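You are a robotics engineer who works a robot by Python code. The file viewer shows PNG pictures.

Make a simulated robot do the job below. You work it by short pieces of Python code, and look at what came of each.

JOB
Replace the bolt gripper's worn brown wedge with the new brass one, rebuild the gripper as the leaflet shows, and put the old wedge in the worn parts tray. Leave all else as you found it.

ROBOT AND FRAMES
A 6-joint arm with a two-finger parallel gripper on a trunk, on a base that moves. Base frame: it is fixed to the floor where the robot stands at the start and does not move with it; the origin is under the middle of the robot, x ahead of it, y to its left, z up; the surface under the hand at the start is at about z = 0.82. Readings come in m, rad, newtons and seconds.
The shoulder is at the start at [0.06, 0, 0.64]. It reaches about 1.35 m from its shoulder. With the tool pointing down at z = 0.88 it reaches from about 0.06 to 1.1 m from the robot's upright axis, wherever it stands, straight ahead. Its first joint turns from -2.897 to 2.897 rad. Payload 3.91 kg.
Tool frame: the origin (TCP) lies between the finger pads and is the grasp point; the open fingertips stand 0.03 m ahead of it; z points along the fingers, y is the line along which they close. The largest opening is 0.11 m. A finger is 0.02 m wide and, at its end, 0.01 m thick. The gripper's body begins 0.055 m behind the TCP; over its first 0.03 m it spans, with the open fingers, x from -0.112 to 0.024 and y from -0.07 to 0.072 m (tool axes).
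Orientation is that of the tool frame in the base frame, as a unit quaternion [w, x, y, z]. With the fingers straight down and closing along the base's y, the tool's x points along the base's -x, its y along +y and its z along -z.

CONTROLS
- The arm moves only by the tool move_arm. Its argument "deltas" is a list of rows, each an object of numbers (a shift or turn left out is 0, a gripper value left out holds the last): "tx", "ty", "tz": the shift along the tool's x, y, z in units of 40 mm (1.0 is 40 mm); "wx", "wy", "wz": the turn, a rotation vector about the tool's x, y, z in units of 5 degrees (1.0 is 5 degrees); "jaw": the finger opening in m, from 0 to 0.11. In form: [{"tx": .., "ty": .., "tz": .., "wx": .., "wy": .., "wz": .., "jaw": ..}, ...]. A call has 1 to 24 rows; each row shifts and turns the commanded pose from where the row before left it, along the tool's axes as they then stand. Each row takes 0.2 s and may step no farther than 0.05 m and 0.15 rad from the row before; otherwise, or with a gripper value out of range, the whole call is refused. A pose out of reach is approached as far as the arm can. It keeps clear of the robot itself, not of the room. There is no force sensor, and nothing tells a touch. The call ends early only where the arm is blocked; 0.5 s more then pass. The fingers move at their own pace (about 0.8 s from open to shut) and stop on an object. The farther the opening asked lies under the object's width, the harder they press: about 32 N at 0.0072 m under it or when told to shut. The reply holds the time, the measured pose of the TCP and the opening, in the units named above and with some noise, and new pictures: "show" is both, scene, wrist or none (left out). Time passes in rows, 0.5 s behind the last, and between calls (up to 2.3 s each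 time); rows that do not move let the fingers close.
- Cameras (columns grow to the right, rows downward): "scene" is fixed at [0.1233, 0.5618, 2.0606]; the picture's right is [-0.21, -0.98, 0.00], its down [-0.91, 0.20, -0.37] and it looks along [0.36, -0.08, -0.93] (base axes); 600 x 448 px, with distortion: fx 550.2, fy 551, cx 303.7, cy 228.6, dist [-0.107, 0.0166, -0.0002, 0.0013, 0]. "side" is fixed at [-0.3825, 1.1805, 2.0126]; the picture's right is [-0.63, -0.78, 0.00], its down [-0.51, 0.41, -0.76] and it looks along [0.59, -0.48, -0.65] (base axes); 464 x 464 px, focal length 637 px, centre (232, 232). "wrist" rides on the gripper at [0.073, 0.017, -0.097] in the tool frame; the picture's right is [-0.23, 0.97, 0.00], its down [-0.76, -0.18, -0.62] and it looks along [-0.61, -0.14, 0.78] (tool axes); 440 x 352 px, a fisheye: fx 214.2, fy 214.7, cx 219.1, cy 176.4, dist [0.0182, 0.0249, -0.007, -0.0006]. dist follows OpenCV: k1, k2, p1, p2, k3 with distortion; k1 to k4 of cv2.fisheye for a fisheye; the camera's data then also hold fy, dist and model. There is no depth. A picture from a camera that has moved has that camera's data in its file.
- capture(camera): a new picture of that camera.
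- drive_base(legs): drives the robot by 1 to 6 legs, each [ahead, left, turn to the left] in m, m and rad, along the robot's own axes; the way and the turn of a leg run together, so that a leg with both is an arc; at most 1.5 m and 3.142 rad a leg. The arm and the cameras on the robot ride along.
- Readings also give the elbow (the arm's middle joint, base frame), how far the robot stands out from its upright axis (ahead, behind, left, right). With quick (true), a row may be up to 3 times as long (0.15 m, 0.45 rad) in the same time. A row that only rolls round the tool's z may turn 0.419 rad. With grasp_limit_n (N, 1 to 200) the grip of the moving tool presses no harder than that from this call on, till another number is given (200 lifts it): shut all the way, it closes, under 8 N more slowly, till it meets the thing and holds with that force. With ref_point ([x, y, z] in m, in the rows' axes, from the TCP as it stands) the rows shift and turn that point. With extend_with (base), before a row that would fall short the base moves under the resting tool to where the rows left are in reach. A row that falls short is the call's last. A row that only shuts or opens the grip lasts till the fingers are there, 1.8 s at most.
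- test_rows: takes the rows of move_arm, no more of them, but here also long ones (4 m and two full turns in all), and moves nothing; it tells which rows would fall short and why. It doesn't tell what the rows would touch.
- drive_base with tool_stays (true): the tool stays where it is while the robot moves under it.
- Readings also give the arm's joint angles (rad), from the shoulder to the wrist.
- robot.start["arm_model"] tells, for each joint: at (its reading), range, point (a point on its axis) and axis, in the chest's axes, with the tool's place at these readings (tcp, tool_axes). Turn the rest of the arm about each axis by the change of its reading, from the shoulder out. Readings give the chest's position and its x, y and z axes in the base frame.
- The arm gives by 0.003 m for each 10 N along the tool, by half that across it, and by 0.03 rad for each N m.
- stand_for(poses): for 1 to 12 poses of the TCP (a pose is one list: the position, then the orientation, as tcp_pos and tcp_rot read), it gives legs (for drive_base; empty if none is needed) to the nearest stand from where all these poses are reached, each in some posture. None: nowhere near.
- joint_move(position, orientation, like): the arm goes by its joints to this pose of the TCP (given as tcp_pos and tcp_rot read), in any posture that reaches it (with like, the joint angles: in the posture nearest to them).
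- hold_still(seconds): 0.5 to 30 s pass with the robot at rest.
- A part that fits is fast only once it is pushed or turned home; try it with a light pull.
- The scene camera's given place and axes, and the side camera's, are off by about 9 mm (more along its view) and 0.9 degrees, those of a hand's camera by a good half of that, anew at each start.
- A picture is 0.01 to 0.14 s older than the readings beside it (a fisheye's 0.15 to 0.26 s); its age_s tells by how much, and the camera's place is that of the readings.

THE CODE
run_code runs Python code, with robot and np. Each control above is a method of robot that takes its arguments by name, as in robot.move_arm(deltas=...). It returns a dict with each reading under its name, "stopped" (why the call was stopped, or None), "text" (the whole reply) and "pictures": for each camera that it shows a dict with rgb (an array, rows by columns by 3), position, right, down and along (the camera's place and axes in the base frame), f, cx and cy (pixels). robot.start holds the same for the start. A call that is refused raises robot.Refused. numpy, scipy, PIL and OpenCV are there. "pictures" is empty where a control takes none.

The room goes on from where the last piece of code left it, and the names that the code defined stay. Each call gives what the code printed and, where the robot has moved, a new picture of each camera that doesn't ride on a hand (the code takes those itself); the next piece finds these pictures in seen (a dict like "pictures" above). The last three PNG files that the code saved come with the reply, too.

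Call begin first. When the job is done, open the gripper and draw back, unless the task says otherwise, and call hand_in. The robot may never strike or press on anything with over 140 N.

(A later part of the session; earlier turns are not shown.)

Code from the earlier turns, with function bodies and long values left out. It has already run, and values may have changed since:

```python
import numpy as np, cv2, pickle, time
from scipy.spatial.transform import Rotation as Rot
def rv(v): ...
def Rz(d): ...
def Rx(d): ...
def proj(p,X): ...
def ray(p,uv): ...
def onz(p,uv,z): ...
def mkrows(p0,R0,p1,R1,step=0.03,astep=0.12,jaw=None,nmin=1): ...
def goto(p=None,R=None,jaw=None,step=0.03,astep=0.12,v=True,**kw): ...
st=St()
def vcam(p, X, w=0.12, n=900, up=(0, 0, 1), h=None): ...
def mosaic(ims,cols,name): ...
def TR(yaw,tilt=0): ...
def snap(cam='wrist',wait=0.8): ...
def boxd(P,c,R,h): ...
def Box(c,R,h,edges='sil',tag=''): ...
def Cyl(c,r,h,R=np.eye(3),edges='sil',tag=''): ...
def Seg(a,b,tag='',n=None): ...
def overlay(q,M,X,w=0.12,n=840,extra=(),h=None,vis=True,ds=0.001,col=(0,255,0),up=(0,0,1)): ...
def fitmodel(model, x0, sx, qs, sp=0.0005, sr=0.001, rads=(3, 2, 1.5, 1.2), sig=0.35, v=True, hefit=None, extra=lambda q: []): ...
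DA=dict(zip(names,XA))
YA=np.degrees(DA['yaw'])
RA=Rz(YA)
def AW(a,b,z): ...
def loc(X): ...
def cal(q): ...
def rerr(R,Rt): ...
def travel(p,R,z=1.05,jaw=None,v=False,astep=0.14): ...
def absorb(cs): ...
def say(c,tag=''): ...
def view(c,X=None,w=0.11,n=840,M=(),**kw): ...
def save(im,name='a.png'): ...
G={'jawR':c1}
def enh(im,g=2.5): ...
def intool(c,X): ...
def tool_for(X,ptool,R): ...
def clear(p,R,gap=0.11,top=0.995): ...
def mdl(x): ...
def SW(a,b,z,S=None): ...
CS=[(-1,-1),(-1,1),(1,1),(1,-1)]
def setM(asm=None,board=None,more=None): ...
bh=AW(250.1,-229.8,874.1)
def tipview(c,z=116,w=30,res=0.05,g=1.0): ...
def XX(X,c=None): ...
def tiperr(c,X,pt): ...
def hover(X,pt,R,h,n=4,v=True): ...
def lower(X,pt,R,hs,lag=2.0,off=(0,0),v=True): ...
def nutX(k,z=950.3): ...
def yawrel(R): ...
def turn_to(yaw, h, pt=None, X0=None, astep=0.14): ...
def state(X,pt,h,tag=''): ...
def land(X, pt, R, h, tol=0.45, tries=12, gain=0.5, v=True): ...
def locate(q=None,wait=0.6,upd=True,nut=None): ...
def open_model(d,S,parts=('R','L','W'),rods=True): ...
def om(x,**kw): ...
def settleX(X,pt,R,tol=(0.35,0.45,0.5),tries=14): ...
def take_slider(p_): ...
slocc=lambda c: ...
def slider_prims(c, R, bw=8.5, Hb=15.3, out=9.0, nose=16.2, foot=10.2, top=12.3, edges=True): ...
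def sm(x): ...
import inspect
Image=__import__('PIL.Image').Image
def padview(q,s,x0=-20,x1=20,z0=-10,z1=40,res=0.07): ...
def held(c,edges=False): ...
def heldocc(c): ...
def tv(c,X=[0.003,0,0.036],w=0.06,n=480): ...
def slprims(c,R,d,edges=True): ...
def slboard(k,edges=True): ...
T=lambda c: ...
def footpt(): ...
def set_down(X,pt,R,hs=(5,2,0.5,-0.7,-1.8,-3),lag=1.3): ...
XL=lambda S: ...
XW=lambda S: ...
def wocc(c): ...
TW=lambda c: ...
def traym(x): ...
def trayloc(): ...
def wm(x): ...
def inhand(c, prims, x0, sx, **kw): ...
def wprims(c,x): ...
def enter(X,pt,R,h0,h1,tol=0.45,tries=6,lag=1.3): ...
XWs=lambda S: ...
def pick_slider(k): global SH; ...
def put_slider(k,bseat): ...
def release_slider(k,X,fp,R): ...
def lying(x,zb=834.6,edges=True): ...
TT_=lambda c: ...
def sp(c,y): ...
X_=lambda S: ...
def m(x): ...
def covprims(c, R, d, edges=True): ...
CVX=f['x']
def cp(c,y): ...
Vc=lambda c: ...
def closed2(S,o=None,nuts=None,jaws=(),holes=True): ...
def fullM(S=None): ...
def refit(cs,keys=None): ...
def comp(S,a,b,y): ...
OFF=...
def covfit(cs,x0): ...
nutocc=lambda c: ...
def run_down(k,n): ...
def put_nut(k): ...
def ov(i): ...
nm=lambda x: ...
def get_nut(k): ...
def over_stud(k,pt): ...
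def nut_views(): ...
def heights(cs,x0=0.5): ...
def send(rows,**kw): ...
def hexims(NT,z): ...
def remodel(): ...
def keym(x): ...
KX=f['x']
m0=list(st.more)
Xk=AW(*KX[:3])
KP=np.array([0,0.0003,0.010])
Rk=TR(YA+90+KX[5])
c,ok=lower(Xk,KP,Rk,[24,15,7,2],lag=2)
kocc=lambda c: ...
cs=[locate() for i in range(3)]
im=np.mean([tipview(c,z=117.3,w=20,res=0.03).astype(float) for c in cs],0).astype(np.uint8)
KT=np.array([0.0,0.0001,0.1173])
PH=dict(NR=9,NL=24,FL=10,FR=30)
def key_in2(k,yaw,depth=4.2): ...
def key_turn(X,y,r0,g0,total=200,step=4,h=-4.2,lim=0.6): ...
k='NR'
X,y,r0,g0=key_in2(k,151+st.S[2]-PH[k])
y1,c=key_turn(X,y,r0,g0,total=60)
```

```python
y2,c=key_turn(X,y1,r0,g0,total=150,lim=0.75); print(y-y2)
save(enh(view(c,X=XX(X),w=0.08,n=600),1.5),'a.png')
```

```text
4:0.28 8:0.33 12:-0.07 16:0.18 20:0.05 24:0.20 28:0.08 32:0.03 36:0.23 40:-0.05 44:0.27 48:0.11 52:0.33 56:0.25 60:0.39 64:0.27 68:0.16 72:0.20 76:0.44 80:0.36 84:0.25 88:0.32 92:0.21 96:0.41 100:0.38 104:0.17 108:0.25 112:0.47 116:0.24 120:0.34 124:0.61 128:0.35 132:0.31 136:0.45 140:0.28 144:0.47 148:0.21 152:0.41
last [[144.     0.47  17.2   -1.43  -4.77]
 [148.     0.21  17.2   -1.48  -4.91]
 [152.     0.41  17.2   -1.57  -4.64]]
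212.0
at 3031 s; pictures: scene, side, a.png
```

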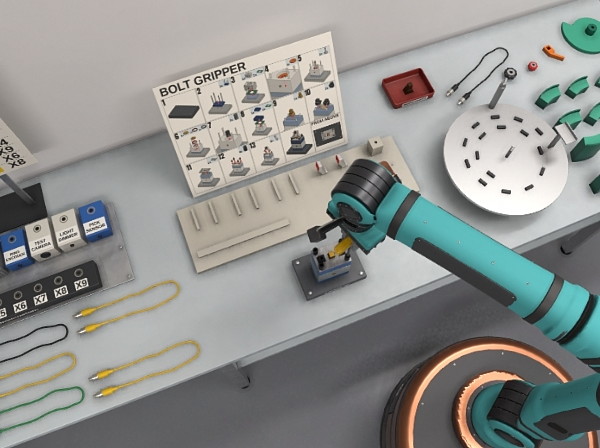

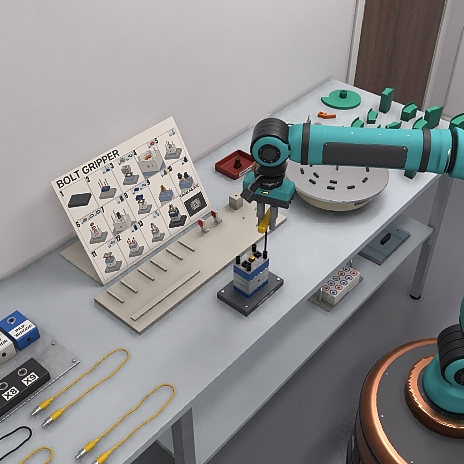

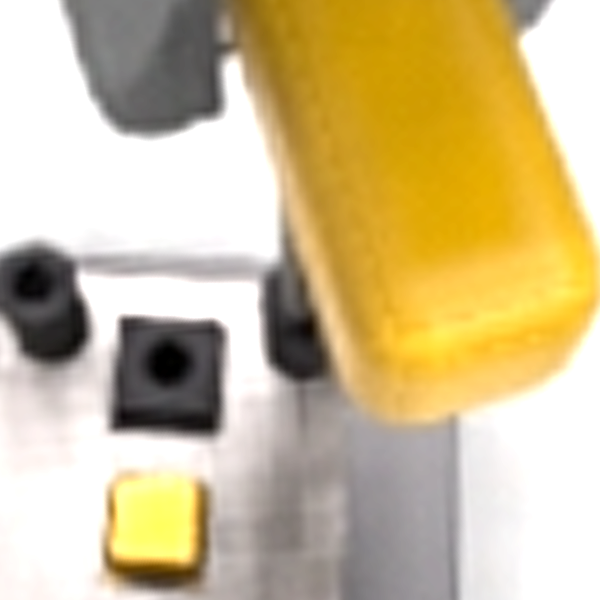

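```python
for h in (0,4,25): turn_to(y2+2,h)
def key_views(yaws=(-90,0,90)):
    out=[]
    for yaw in yaws:
        travel(AW(0,0,1090),TR(YA+yaw),z=1.09); R=TR(YA+yaw,40); goto(AW(0,0,1075),R,v=False); c=locate(); absorb([c])
        for d in (1015,1018):
            goto(AW(0,0,d)+R[:,1]*(0.0 if d==1015 else 0.004),R,v=False,step=0.015); out.append(locate())
        goto(AW(0,0,1075),R,v=False); goto(AW(0,0,1090),TR(YA+yaw),v=False)
    return out
def heights(cs,x0=0.8):
    occ=[Box(AW(0,0,886),RA,np.array([26.5,38.5,45.5])/1000,None),Box(AW(0,0,936),RA,np.array([7.5,31,7])/1000,None),Box(AW(0,0,830.47),RA,[DA['pa'],DA['pb'],.01],'top','plate')]+st.BM
    def m(x):
        M=covprims(AW(x[0],x[1],x[3]),RA@Rz(x[2]),CVX[4:])[:1]
        for i,(sa,sb) in enumerate(CS): M.append(Cyl(SW(sa*17.91,sb*29.89,931.3+x[7+i],x[4:7]),0.00572,0.01896,edges='all',tag='nut'))
        return M+occ
    S=cs[0]['S'] if 'S' in cs[0] else np.array([0,-0.4,-0.4])
    f=fitmodel(m,np.r_[S,932,S,[x0]*4],np.r_[np.ones(7),[1.5]*4],cs,rads=(3,2,1.5,1.2),v=False,extra=st.extra); return f['x'].round(2),f
for yaw in (-90,0,90):
    R=TR(YA+yaw,40); P=AW(0,0,1015); sh=np.array([P+R[:,2]*z for z in np.linspace(0,0.118,30)]+[P+R@[x,0,0.018] for x in (-0.041,0.041)]); print(boxd(sh,AW(0,0,885),RA,np.array([.026,.038,.067])).min(),clear(P,R,0.018)['asm'])
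p_,R_=AW(0,0,1090),TR(YA-90); print(robot.test_rows(deltas=mkrows(st.p,st.R,p_,R_,step=1,astep=3)+mkrows(p_,R_,AW(0,0,1015),TR(YA-90,40),step=1,astep=3))['text'])
```

```text
0.011399432084854414 0.035
0.020578875586348924 0.035
0.011399432084854482 0.035
every row is in reach
at 3033 s; pictures: scene, side
```

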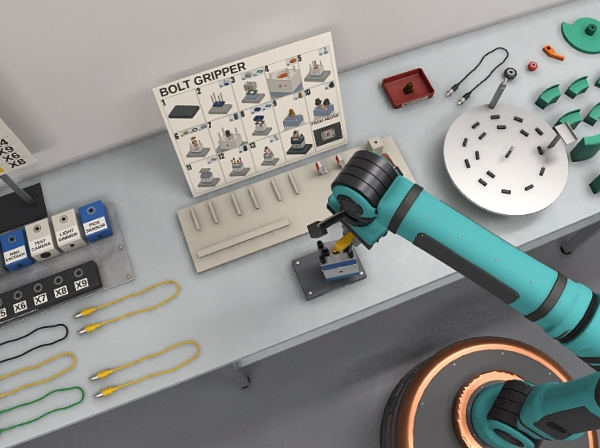

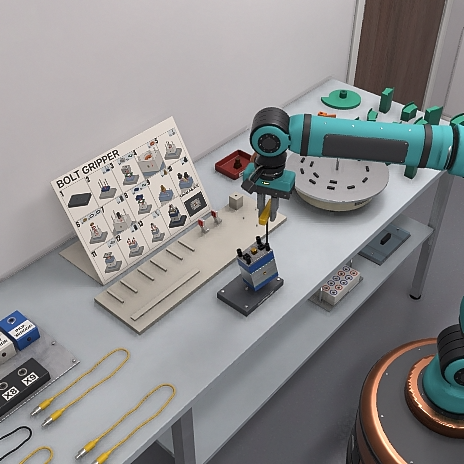

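```python
q=cal(snap()); print(st.last['text']); print('cmd',loc(st.p),'tip',loc(q['tp']+q['tR']@KT),np.round(RA.T@rerr(q['tR'],st.R),2))
Image.fromarray(q['rgb']).resize((1100,880),Image.BICUBIC).save('a.png')
ims=[]
for k_ in ('scene','side'):
    p=seen[k_]; ims.append(enh(vcam(p,AW(0,0,900),w=0.26,n=700)['rgb'],1.1))
mosaic(ims,2,'b.png')
```

```text
time_s: 3033.6
tcp_pos: [0.4668, 0.3789, 1.0879]
tcp_rot: [0.001, 0.501, 0.865, -0.002]
finger_gap: 0.0173
joint angles: [-0.754, -0.068, 0.0, 1.611, -0.003, 1.597, 1.805]
elbow: [0.0646, 0.0042, 1.2336]
robot x, y, heading: [0.0035, -0.0034, 0.0]
stands out: [0.578, 0.305, 0.477, 0.305]
chest position: [0.0613, 0.0013, 0.6406]
chest axes: [[1.0, 0.0, -0.0028], [0.0, 1.0, -0.0016], [0.0028, 0.0016, 1.0]]
cmd [ -18.28  -30.01 1093.  ] tip [-19.94 -29.44 970.91] [-0.23  0.12 -0.37]
at 3034 s; pictures: scene, side, a.png, b.png
```

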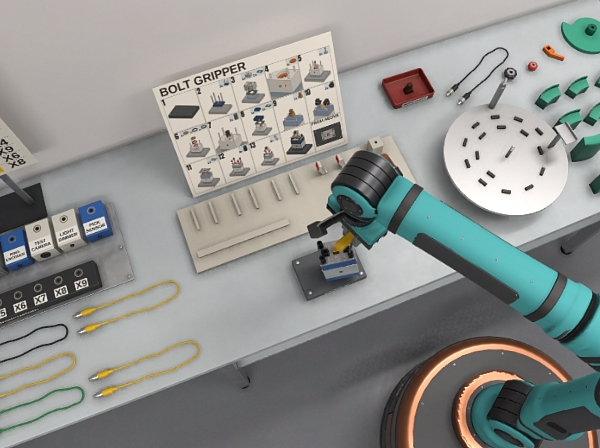

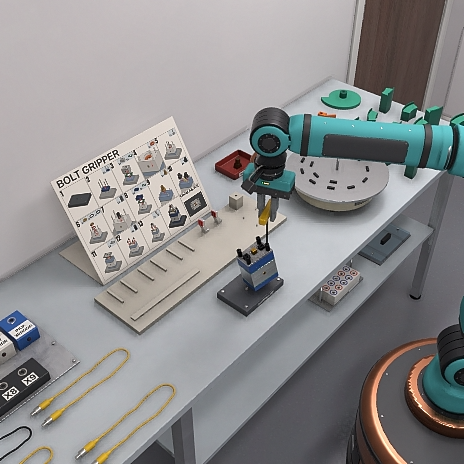

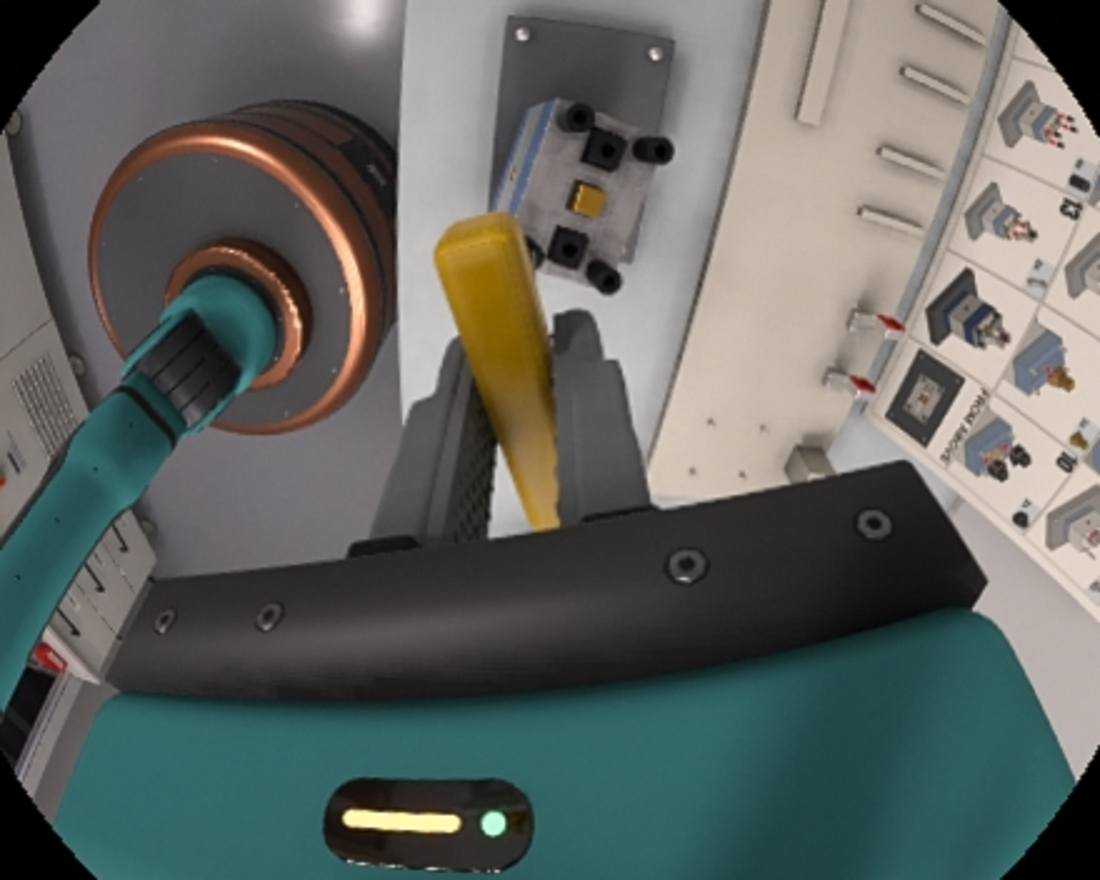

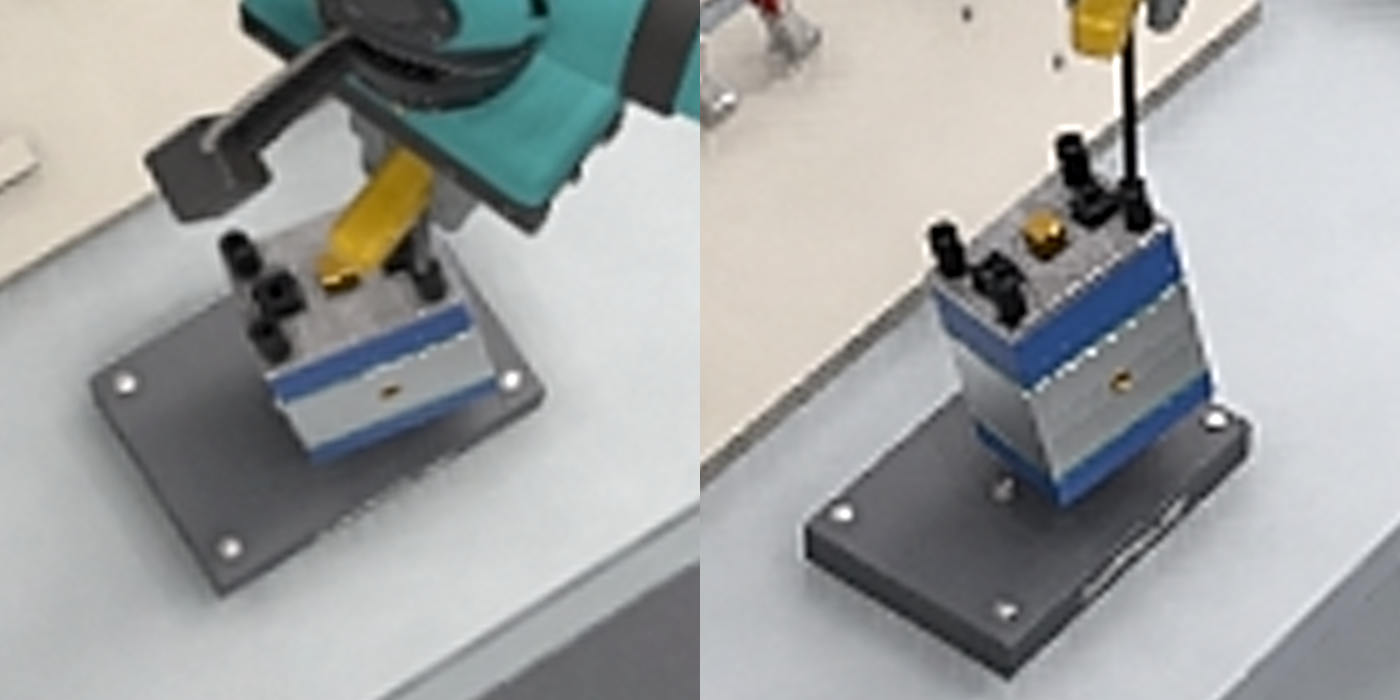

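```python
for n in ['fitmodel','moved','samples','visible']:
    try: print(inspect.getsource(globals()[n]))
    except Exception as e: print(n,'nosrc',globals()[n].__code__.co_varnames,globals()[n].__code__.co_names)
HQ=q; HS={k_:seen[k_] for k_ in ('scene','side')}
save(enh(view(q,X=AW(0,0,950),w=0.15,n=1000),1.3),'a.png')
save(enh(vcam(seen['side'],AW(0,0,870),w=0.18,n=1000)['rgb'],1.5),'b.png')
```

```text
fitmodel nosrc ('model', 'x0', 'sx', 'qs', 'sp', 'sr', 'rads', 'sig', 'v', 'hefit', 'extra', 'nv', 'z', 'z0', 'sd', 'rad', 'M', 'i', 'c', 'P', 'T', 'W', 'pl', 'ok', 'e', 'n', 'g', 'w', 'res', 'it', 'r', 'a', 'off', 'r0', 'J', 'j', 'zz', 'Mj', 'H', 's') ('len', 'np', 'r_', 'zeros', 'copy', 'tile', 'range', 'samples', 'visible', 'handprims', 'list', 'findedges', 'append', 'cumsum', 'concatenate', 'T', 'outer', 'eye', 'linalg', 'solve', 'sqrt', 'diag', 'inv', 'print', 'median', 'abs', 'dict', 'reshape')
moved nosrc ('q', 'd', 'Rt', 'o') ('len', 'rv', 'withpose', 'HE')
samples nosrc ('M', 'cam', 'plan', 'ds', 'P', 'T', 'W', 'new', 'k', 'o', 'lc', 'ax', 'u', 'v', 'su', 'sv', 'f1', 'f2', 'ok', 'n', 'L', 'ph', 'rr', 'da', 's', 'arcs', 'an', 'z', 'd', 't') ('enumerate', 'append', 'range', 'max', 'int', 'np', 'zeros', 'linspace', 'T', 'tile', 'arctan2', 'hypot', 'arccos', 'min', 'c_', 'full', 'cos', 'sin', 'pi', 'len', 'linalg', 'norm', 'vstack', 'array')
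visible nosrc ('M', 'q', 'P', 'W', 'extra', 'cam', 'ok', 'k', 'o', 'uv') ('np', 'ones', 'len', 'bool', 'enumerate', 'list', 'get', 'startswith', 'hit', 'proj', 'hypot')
at 3034 s; pictures: a.png, b.png
```

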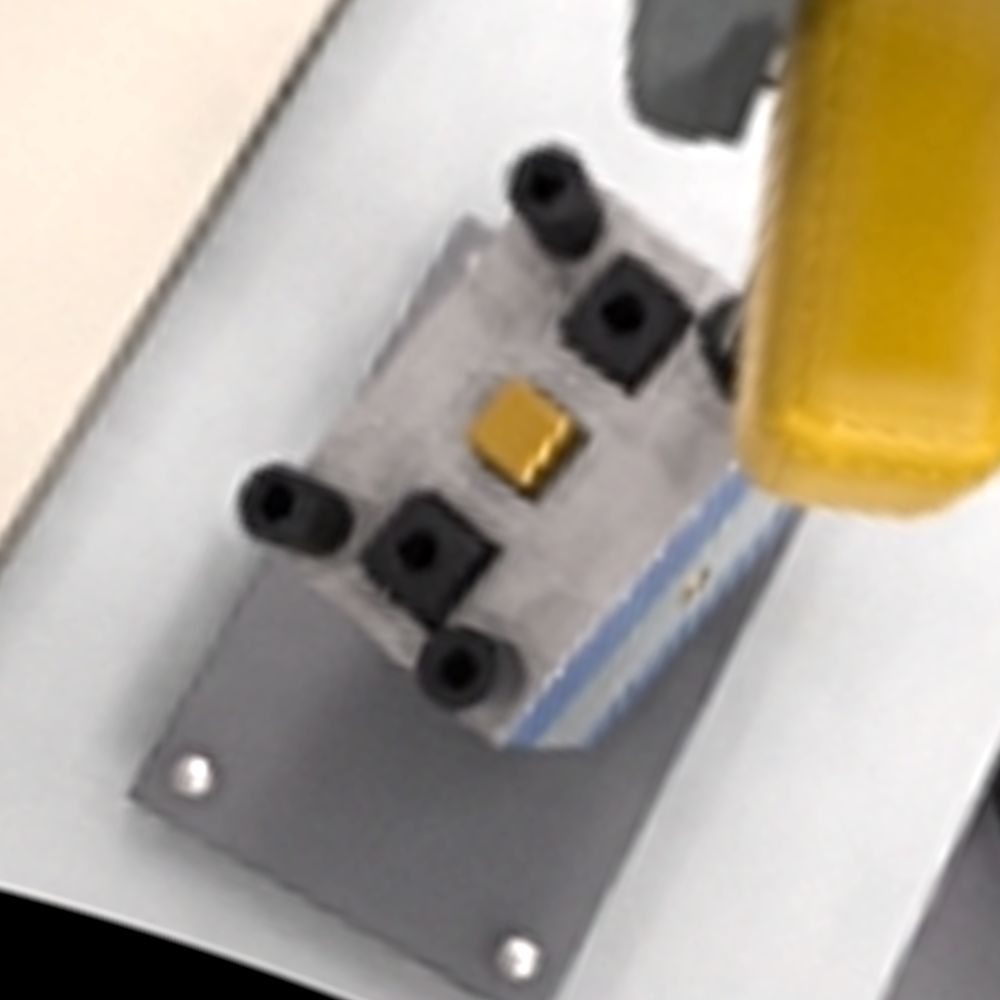

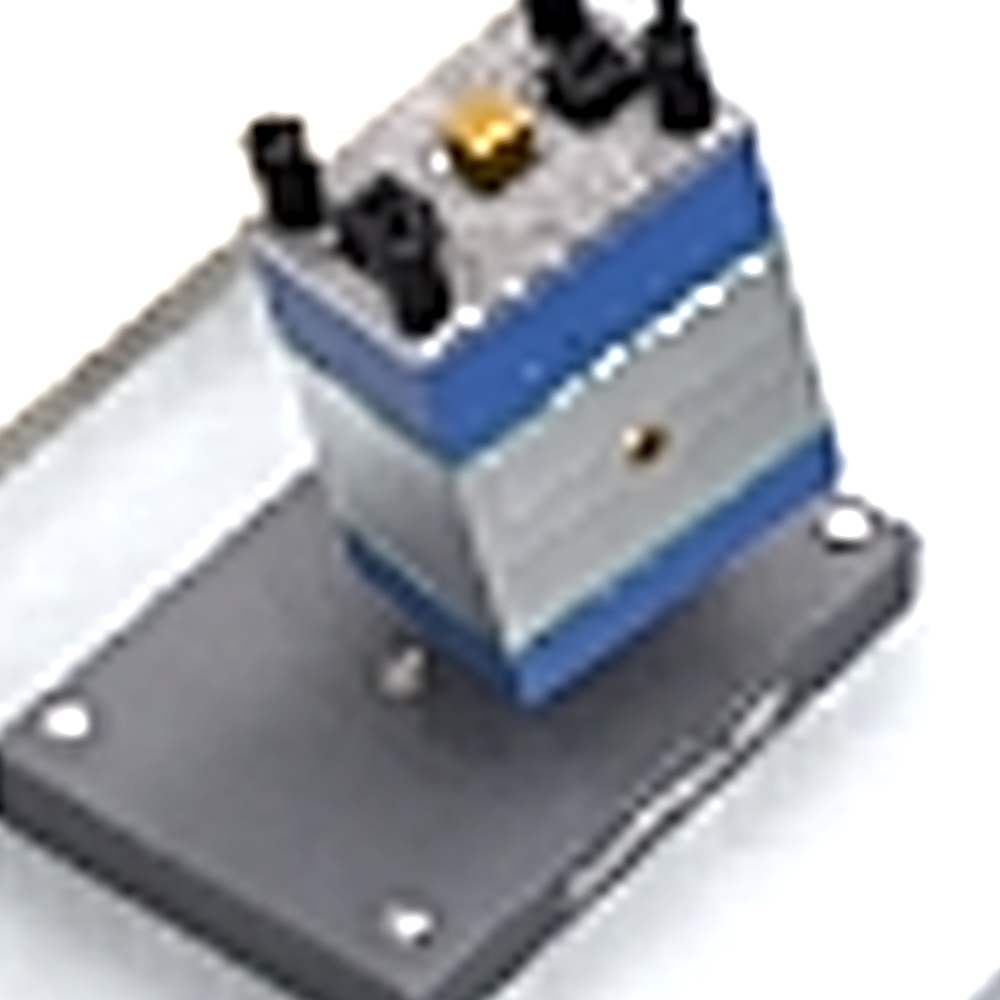

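```python
from scipy.optimize import least_squares
def sp6(x): # pose: position of the base centre (a,b,z), rotation vector in degrees (assembly axes)
    return AW(*x[:3]),RA@rv(np.radians(x[3:6]))
def stack6(x,edges=True,sides=True):
    P,R=sp6(x); Wp=lambda a,b,z:P+R@np.array([a,b,z-840.5])/1000
    M=[Box(Wp(0,0,(840.5+932)/2),R,np.array([25.8,37.6,(932-840.5)/2])/1000,'sil' if edges else None,'hull')]
    if edges and sides:
        for i in range(4):
            (a0,b0),(a1,b1)=CS[i],CS[(i+1)%4]; n=R@np.array([a0+a1,b0+b1,0])/2
            for z in (855.5,900.7,926.9): M.append(Seg(Wp(a0*25.8,b0*37.6,z),Wp(a1*25.8,b1*37.6,z),'z',n))
    for sa,sb in CS: M.append(Cyl(Wp(sa*17.91,sb*29.89,932.2),0.00572,0.01896,R=R,edges='all' if edges else None,tag='nut'))
    for p_ in 'RL':
        M.append(Box(Wp(OFF[p_+'a'],OFF[p_+'b'],935),R,np.array([6.92,6.85,3.8])/1000,'nobot' if edges else None,'boss'))
    M.append(Box(Wp(OFF['Wa'],OFF['Wb'],937),R,np.array([5.8,5.8,5.6])/1000,'nobot' if edges else None,'post'))
    return M
PL=[Box(AW(0,0,830.47),RA,[DA['pa'],DA['pb'],.01],'top','plate')]
v=vcam(HQ,AW(0,0,950),w=0.15,n=1000)
pts=np.array([(17.91,-29.89,951.2),(17.91,29.89,951.2),(-17.91,29.89,951.2),(OFF['Ra'],OFF['Rb'],938.8),(OFF['La'],OFF['Lb'],938.8),(OFF['Wa'],OFF['Wb'],942.6)]); uv=np.array([(545,186),(276,503),(457,666),(622,314),(417,549),(515,432)],float)
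def res(x):
    P,R=sp6(x); return (proj(v,P+(pts-[0,0,840.5])@R.T/1000)-uv).ravel()
r=least_squares(res,np.array([-15,-15,860,-8,8,0.])); print(r.x.round(1),np.abs(r.fun).max())
hocc=lambda c:[Box(c['tp']+c['tR']@[0,0,0.010],c['tR'],[0.046,0.012,0.022],None),Cyl(c['tp']+c['tR']@[0,0,0.118],0.006,0.10,R=c['tR']@Rx(180),edges=None)]
f=fitmodel(lambda x:stack6(x)+PL+st.BM+list(st.more),r.x,np.array([3,3,3,2,2,2.]),[HQ],rads=(4,3,2,1.5,1.2),extra=hocc,sp=0.001); HX=f['x']; print(HX.round(2),f['sx'].round(2),(f['d'][0,:3]*1000).round(2)); Hc_=f['cams'][0]
P,R=sp6(HX); print('NR top',loc(P+R@np.array([-17.91,-29.89,110.7])/1000),'tcp',loc(Hc_['tp']),'nominal tip',loc(Hc_['tp']+Hc_['tR']@KT))
for sa,sb in CS: print('base corner',sa,sb,loc(P+R@np.array([sa*25.8,sb*37.6,0])/1000))
mosaic([overlay(Hc_,stack6(HX)+PL,AW(0,0,950),w=0.15,n=800),overlay(seen['side'],stack6(HX)+PL,AW(0,0,890),w=0.2,n=800,vis=False) if 0 else enh(view(Hc_,X=Hc_['tp']+Hc_['tR']@[0,0,0.02],w=0.12,n=800),1.0)],2,'a.png')
```

```text
[ -5.5 -27.1 856.6 -11.    3.4 -13.4] 2.826693771119494
n 1236 mad px 0.15
[ -1.44 -28.37 857.73 -11.22   1.15 -13.62] [0.33 0.7  0.56 0.44 0.16 0.19] [ 0.78 -0.57  1.04]
NR top [-21.04 -31.55 972.08] tcp [ -19.12  -29.68 1089.25] nominal tip [-19.44 -30.1  971.95]
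base corner -1 -1 [-35.23 -58.11 864.98]
base corner -1 1 [-17.79  13.55 850.31]
base corner 1 1 [ 32.36   1.37 850.48]
base corner 1 -1 [ 14.91 -70.29 865.16]
at 3034 s; pictures: a.png
```

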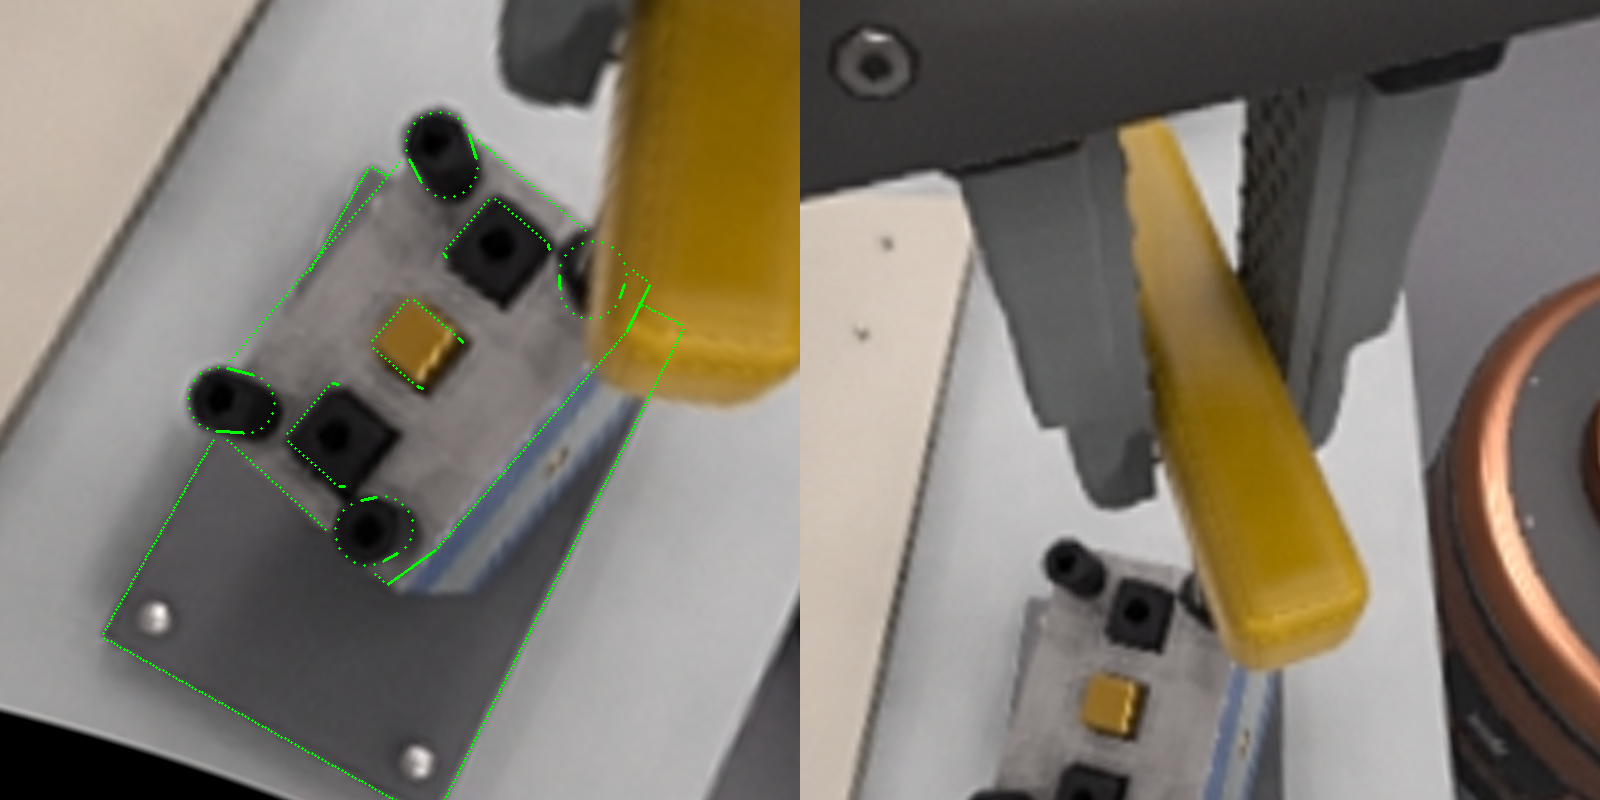

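```python
vc=vcam(Hc_,AW(0,0,950),w=0.15,n=1000); v0=vcam(HQ,AW(0,0,950),w=0.15,n=1000)
def remap_uv(uv): # pixel in the first virtual view -> raw pixel
    return proj(HQ,HQ['position']+ray(v0,np.array(uv,float)).reshape(-1,3))
for uv_ in ((192,775),(517,957)): print('screw',loc(onz(Hc_,remap_uv([uv_])[0],0.8415)))
vs_=vcam(HS['side'],AW(0,0,870),w=0.18,n=1000); vn_=vcam(HS['scene'],AW(0,0,890),w=0.18,n=1000)
save(enh(vn_['rgb'],1.3),'a.png')
scr=np.array([(40,65,841.5),(-40,65,841.5),(-40,-65,841.5)])
print(proj(vs_,np.array([AW(*s) for s in scr])).round(0), proj(vn_,np.array([AW(*s) for s in scr])).round(0))
```

```text
screw [[ 39.63  63.68 841.5 ]]
screw [[-38.77  63.42 841.5 ]]
[[100. 711.]
 [445. 916.]
 [890. 512.]] [[ 91. 585.]
 [316. 937.]
 [908. 577.]]
at 3034 s; pictures: a.png
```

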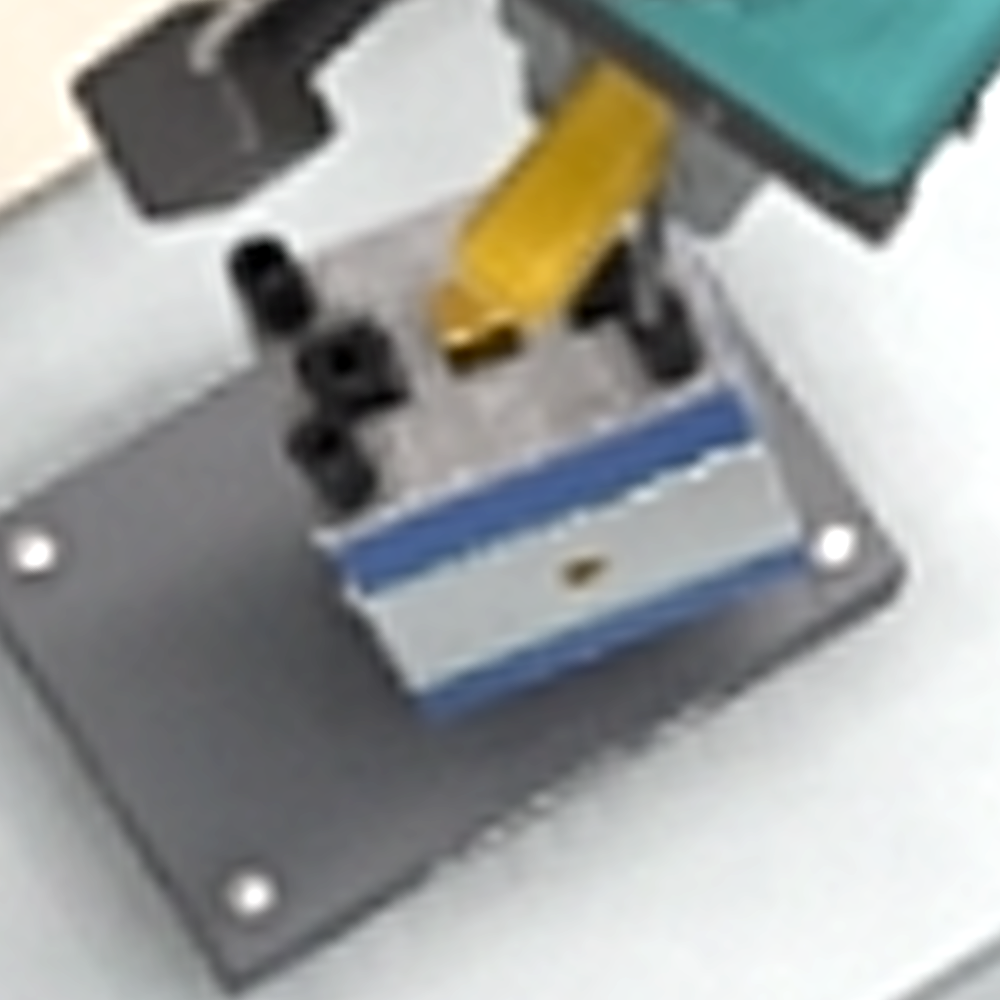

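```python
scr=np.array([(39.2,63.8,841.5),(-39.2,63.8,841.5),(-39.2,-63.8,841.5)])
def simcorr(v,obs):
    p=proj(v,np.array([AW(*s) for s in scr])); z=p@[1,1j]; w=np.array(obs,float)@[1,1j]; A=np.c_[z,np.ones(3)]; co=np.linalg.lstsq(A,w,rcond=None)[0]; print('sim',abs(co[0]).round(3),np.degrees(np.angle(co[0])).round(2),np.abs(A@co-w).round(1))
    def pr(X): z=proj(v,X)@[1,1j]*co[0]+co[1]; return np.c_[z.real,z.imag]
    return pr,co
prS,coS=simcorr(vs_,[(68,720),(410,922),(848,525)]); prN,coN=simcorr(vn_,[(33,550),(251,893),(834,547)])
A,B=25.8,37.6
oS=[((-A,B,840.5),(535,712)),((-A,-B,840.5),(842,470)),((A,B,840.5),(345,565)),((-A,B,900.7),(455,470)),((-A,-B,900.7),(780,245)),((-A,B,932),(425,355)),((-A,-B,932),(748,115)),((A,B,932),(245,238)),((-A,B,855.5),(515,662)),((17.91,29.89,951.2),(275,135))]
oN=[((-A,B,932),(326,535)),((-A,-B,932),(728,378)),((-A,B,900.7),(362,598)),((-A,-B,900.7),(757,438)),((-A,B,855.5),(420,695)),((-A,-B,855.5),(803,540)),((-A,B,840.5),(436,718)),((17.91,29.89,951.2),(258,262)),((-17.91,29.89,951.2),(318,440)),((OFF['La'],OFF['Lb'],938.8),(343,360))]
oW=list(zip([tuple(p) for p in pts],[tuple(u) for u in uv]))+[((-A,B,900.7),(537,748)),((-A,B,840.5),(600,744)),((-A,B,926.9),(503,745))]
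uW=remap_uv([o[1] for o in oW])
def res(x):
    P,R=sp6(x); W=lambda o:P+(np.array([p for p,_ in o])-[0,0,840.5])@R.T/1000
    return np.r_[(prS(W(oS))-np.array([u for _,u in oS])).ravel()*0.18/1.2,(prN(W(oN))-np.array([u for _,u in oN])).ravel()*0.18/1.2,(proj(Hc_,W(oW))-uW).ravel()*0.8/0.4]
r=least_squares(res,HX,loss='soft_l1'); HX=r.x; print(HX.round(1),np.round(r.fun,1))
f=fitmodel(lambda x:stack6(x)+PL+st.BM+list(st.more),HX,np.array([1,1,1,.7,.7,.7]),[HQ],rads=(2,1.5,1.2),extra=hocc,sp=0.001); print(f['x'].round(2)); HX2=f['x']
for X_ in (HX,HX2):
    P,R=sp6(X_); print('NR top',loc(P+R@np.array([-17.91,-29.89,110.7])/1000),'centre',loc(P+R@np.array([0,0,47])/1000),[loc(P+R@np.array([sa*25.8,sb*37.6,0])/1000).round(1).tolist() for sa,sb in CS])
z=(np.array([400,682.])@[1,1j]-coS[1])/coS[0]; print('pin base',loc(onz(vs_,np.array([z.real,z.imag]),0.8405)))
save(overlay(f['cams'][0],stack6(HX2)+PL,AW(0,0,950),w=0.15,n=900),'a.png')
```

```text
sim 1.006 0.06 [1.3 1.7 0.9]
sim 0.997 0.41 [1.  1.2 0.6]
[-14.1 -23.3 856.4  -9.1   8.9 -12.6] [-0.2 -0.   1.5  0.8  2.2  2.   0.7  0.9  1.  -1.2 -0.8 -1.   0.6 -1.  -0.6 -3.1  0.1 -1.2  0.2 -0.3  0.2  0.1  1.  -0.7  0.7  0.4  1.   0.6 -0.1
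 -0.8  0.2 -0.5  0.1 -0.1  1.3 -0.1  1.9 -0.3  2.1  0.3  1.1 -1.5 -0.5 -0.5  0.4  0.2  0.5 -1.8 -2.2 -0.6 -0.6 -0.2  1.5  0.2  2.6 -1.8  1.  -0.3]
n 1275 mad px 0.14
[-13.17 -22.82 859.53  -8.85   7.91 -13.07]
NR top [-18.71 -32.7  971.95] centre [ -6.15 -16.82 902.22] [[-46.7, -53.7, 866.3], [-31.3, 18.8, 853.4], [18.4, 7.0, 846.4], [3.1, -65.5, 859.4]]
NR top [-19.87 -32.28 975.01] centre [ -5.96 -16.41 905.53] [[-46.1, -52.9, 868.9], [-30.0, 19.4, 856.3], [19.8, 7.3, 850.2], [3.7, -65.1, 862.8]]
pin base [[ -0.22  18.35 840.5 ]]
at 3034 s; pictures: a.png
```

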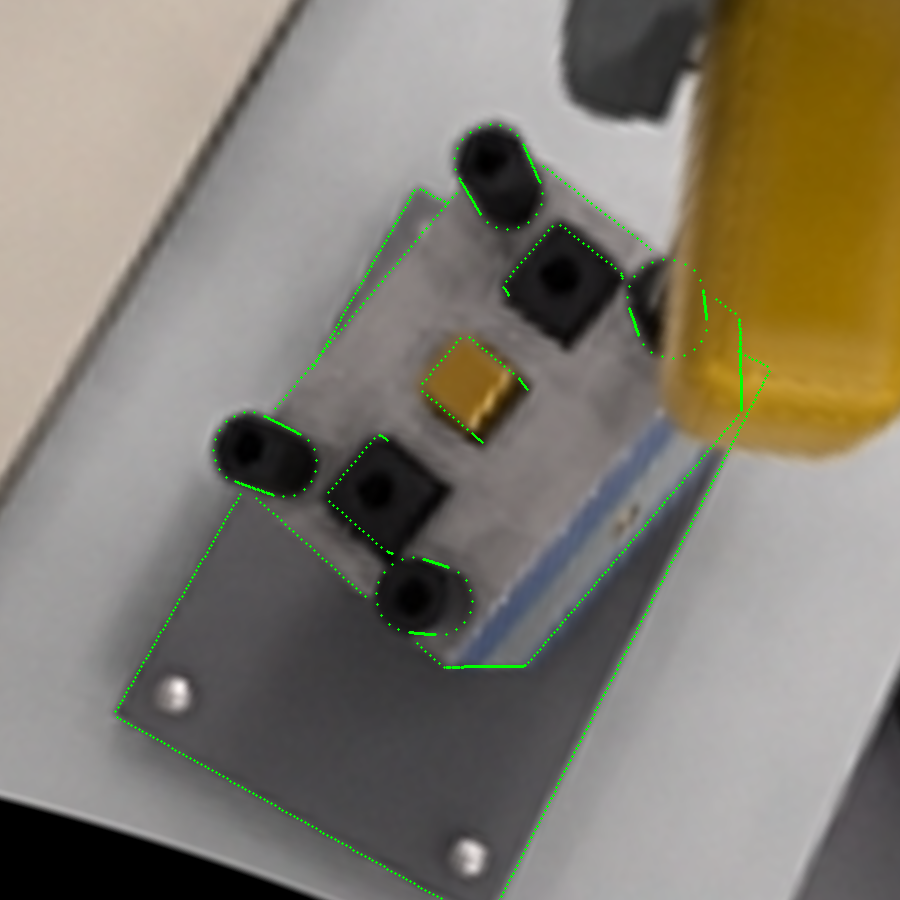

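```python
PH0=st.p.copy(); yH=yawrel(st.R); print(yH); st.extra=hocc
def mv(d,dy,step=0.003,astep=0.035): return mkrows(st.p,st.R,PH0+RA@np.array(d)/1000,TR(YA+yH+dy),step=step,astep=astep)
R13=TR(YA+yH+13); Wa=PH0+RA@np.array([2,-8.2,1.5])/1000; Wb=PH0+RA@np.array([-16,-6,1.5])/1000
send(mkrows(st.p,st.R,Wa,R13,step=0.002,astep=0.035)+mkrows(Wa,R13,Wb,R13,step=0.003))
q=cal(snap(wait=0.5))
def hangfit(q,x0,rads=(4,3,2,1.5,1.2),sx=(2,2,2,1.5,1.5,2.5)):
    f=fitmodel(lambda x:stack6(x)+PL+st.BM+list(st.more),x0,np.array(sx,float),[q],rads=rads,extra=hocc,sp=0.001,v=False); x=f['x']; c=f['cams'][0]; P,R=sp6(x)
    print('pose',x.round(1),'n',f['n'],'NR top',loc(P+R@np.array([-17.91,-29.89,110.7])/1000).round(1),'key tip',loc(c['tp']+c['tR']@KT).round(1),'cmd tip',loc(st.p+st.R@KT).round(1))
    print('  corners',[loc(P+R@np.array([sa*25.8,sb*37.6,0])/1000).round(1).tolist() for sa,sb in CS]); return x,c
def carry(x,d,dy):
    P,R=sp6(x); T_=P+R@np.array([-17.91,-29.89,110.7])/1000; Q=Rz(dy); P2=T_+RA@np.array(d)/1000+Q@(P-T_)
    return np.r_[RA.T@(P2-AW(0,0,0))*1000,np.degrees(Rot.from_matrix(RA.T@Q@R).as_rotvec())]
x1,c=hangfit(q,carry(HX2,(-16,-6,1.5),13))
save(overlay(c,stack6(x1)+PL,AW(-15,-10,950),w=0.15,n=900),'a.png')
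```

```text
-69.24625663208678
pose [-32.2 -27.  864.1 -10.5   7.5  -0.1] n 1402 NR top [-35.2 -36.1 979.8] key tip [-35.5 -34.2 975. ] cmd tip [-34.2 -36.  977.2]
  corners [[-57.4, -63.6, 874.3], [-58.1, 10.3, 860.6], [-7.0, 9.6, 853.9], [-6.2, -64.4, 867.6]]
at 3037 s; pictures: scene, side, a.png
```

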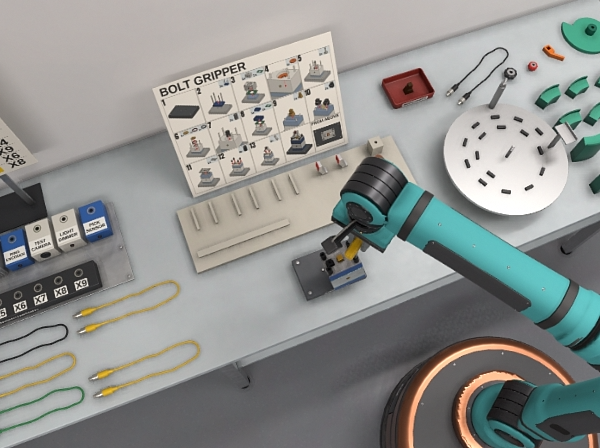

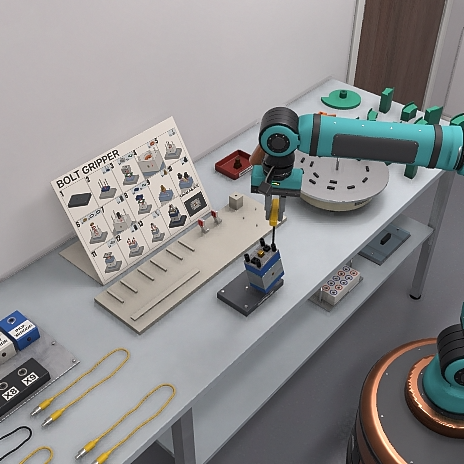

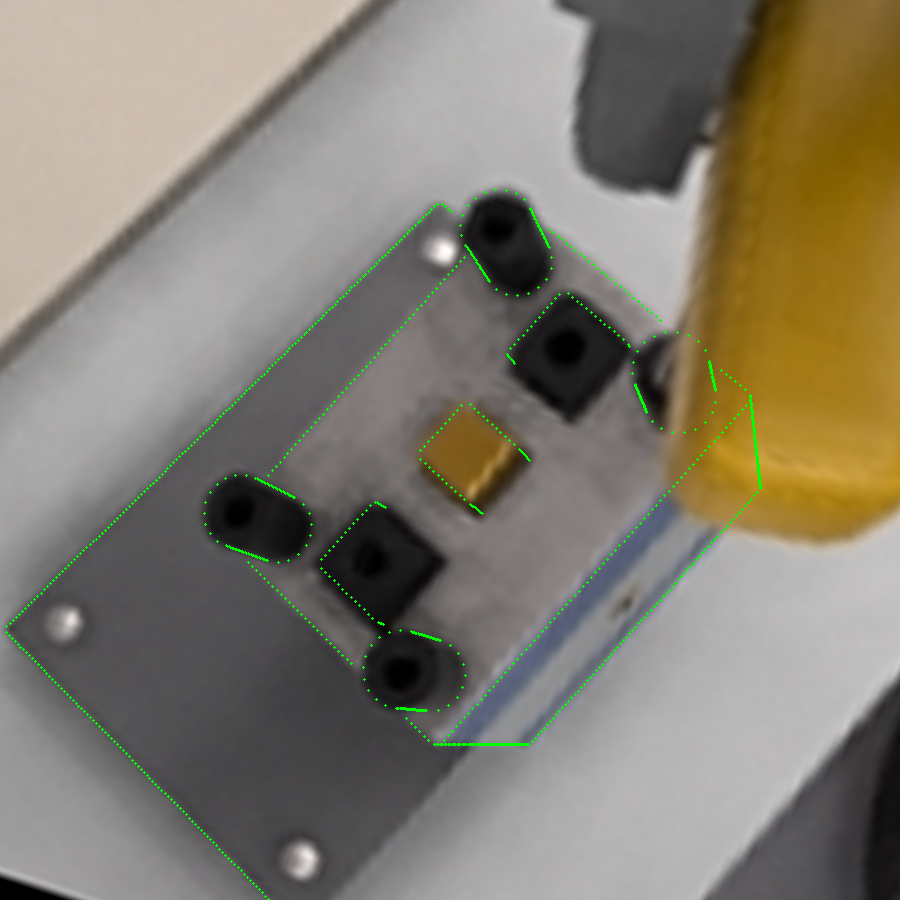

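```python
P0=st.p.copy(); Wa=P0+RA@np.array([0.5,12,-2])/1000; Wb=P0+RA@np.array([0.5,12,-12.5])/1000
send(mkrows(st.p,st.R,Wa,R13,step=0.003)+mkrows(Wa,R13,Wb,R13,step=0.002))
q=cal(snap(wait=0.5)); x2,c=hangfit(q,carry(x1,(0.5,12,-12.5),0))
mosaic([overlay(c,stack6(x2)+PL,AW(-15,-10,940),w=0.15,n=800),enh(vcam(robot.capture(camera='side')['pictures']['side'],AW(-15,-10,880),w=0.2,n=800)['rgb'],1.3)],2,'a.png')
```

```text
pose [-29.9 -16.5 850.7 -10.1   6.3   0.1] n 1352 NR top [-35.3 -26.3 966.2] key tip [-35.  -23.9 962.7] cmd tip [-33.7 -24.  964.7]
  corners [[-55.2, -53.2, 860.1], [-56.0, 20.8, 846.9], [-4.7, 20.3, 841.3], [-3.9, -53.7, 854.4]]
at 3041 s; pictures: scene, side, a.png
```

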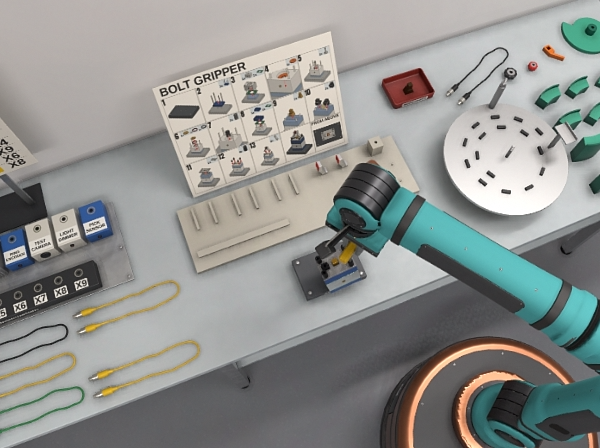

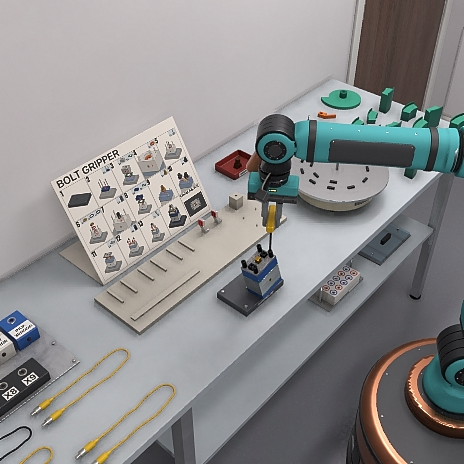

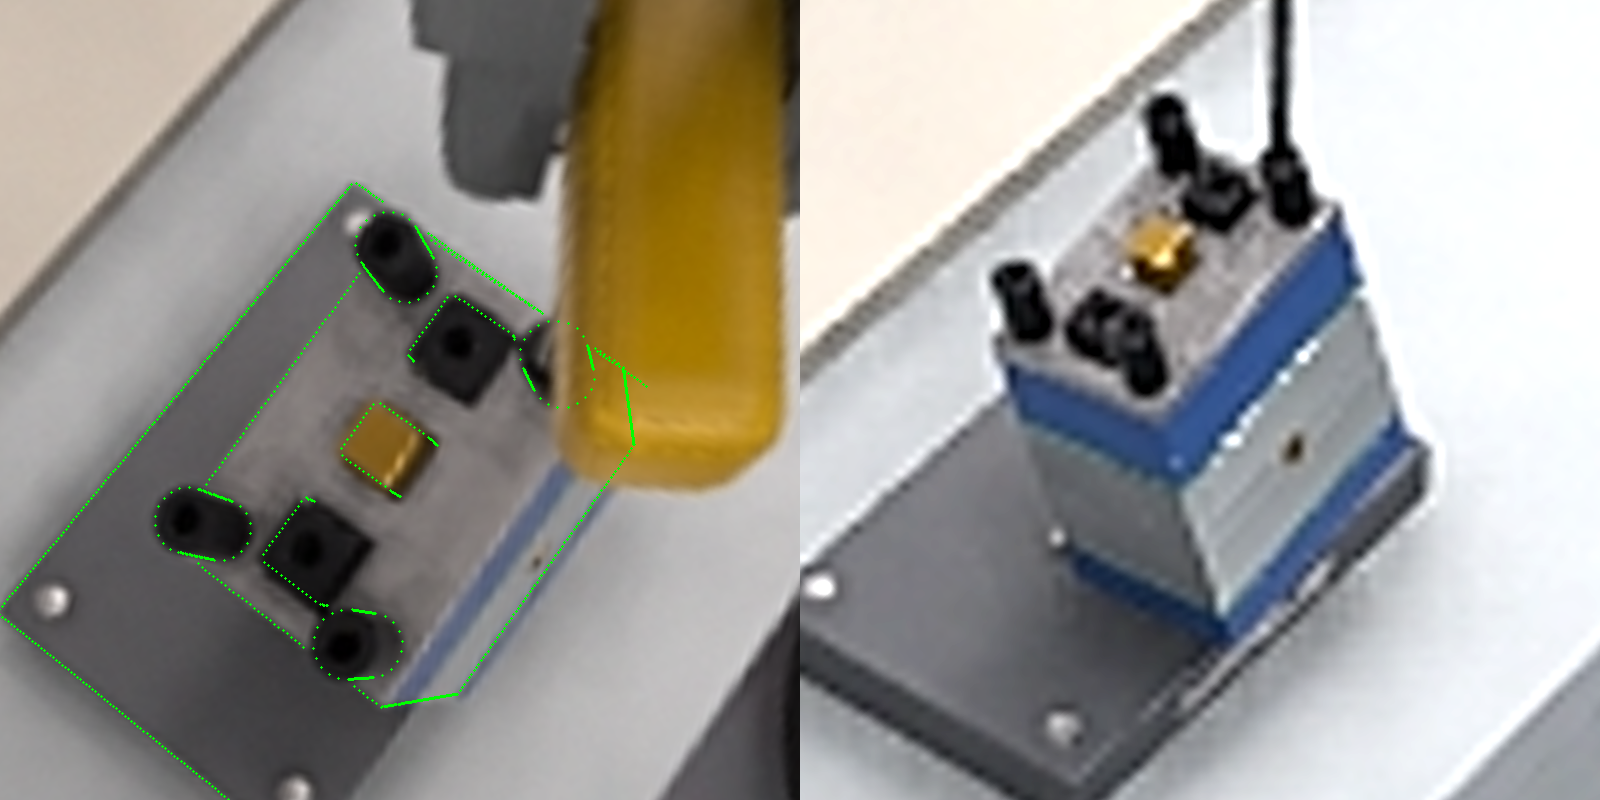

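```python
P0=st.p.copy(); goto(P0+[0,0,-0.0035],v=False,step=0.0012); q=cal(snap(wait=0.5)); x3,c=hangfit(q,x2); ims=[overlay(c,stack6(x3)+PL,AW(-25,-15,940),w=0.15,n=600)]
P1=st.p.copy(); D=RA@np.array([-14.8,-19.4,-15.0])/1000
def pose_at(s):
    R=RA@rv(np.radians(np.array([-10.2,7.2,0])*(1-s))); P=AW(-6.5,21,840.5)-R@np.array([25.8,37.6,0])/1000
    return np.r_[RA.T@(P-AW(0,0,0))*1000,np.array([-10.2,7.2,0])*(1-s)]
for s in (0.35,):
    goto(P1+D*s+[0,0,0.0007*4*s*(1-s)],v=False,step=0.002); q=cal(snap(wait=0.5)); x4,c=hangfit(q,pose_at(s)); ims.append(overlay(c,stack6(x4)+PL,AW(-25,-15,940),w=0.15,n=600))
ims.append(enh(vcam(robot.capture(camera='side')['pictures']['side'],AW(-15,-10,880),w=0.2,n=600)['rgb'],1.3)); mosaic(ims,3,'a.png')
```

```text
pose [-29.9 -16.1 849.7  -9.9   6.1   0.1] n 1350 NR top [-35.7 -26.5 965.2] key tip [-35.5 -24.1 961.8] cmd tip [-33.7 -24.  961.2]
  corners [[-55.2, -53.0, 858.8], [-56.0, 21.1, 846.0], [-4.7, 20.7, 840.6], [-3.8, -53.4, 853.4]]
pose [-28.2 -17.5 846.9  -7.6   2.9   2. ] n 1207 NR top [-39.7 -32.9 961.3] key tip [-39.8 -29.1 959.1] cmd tip [-38.9 -30.7 956.6]
  corners [[-52.5, -55.5, 853.2], [-55.4, 19.0, 843.2], [-3.8, 20.6, 840.6], [-1.0, -53.9, 850.5]]
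at 3044 s; pictures: scene, side, a.png
```

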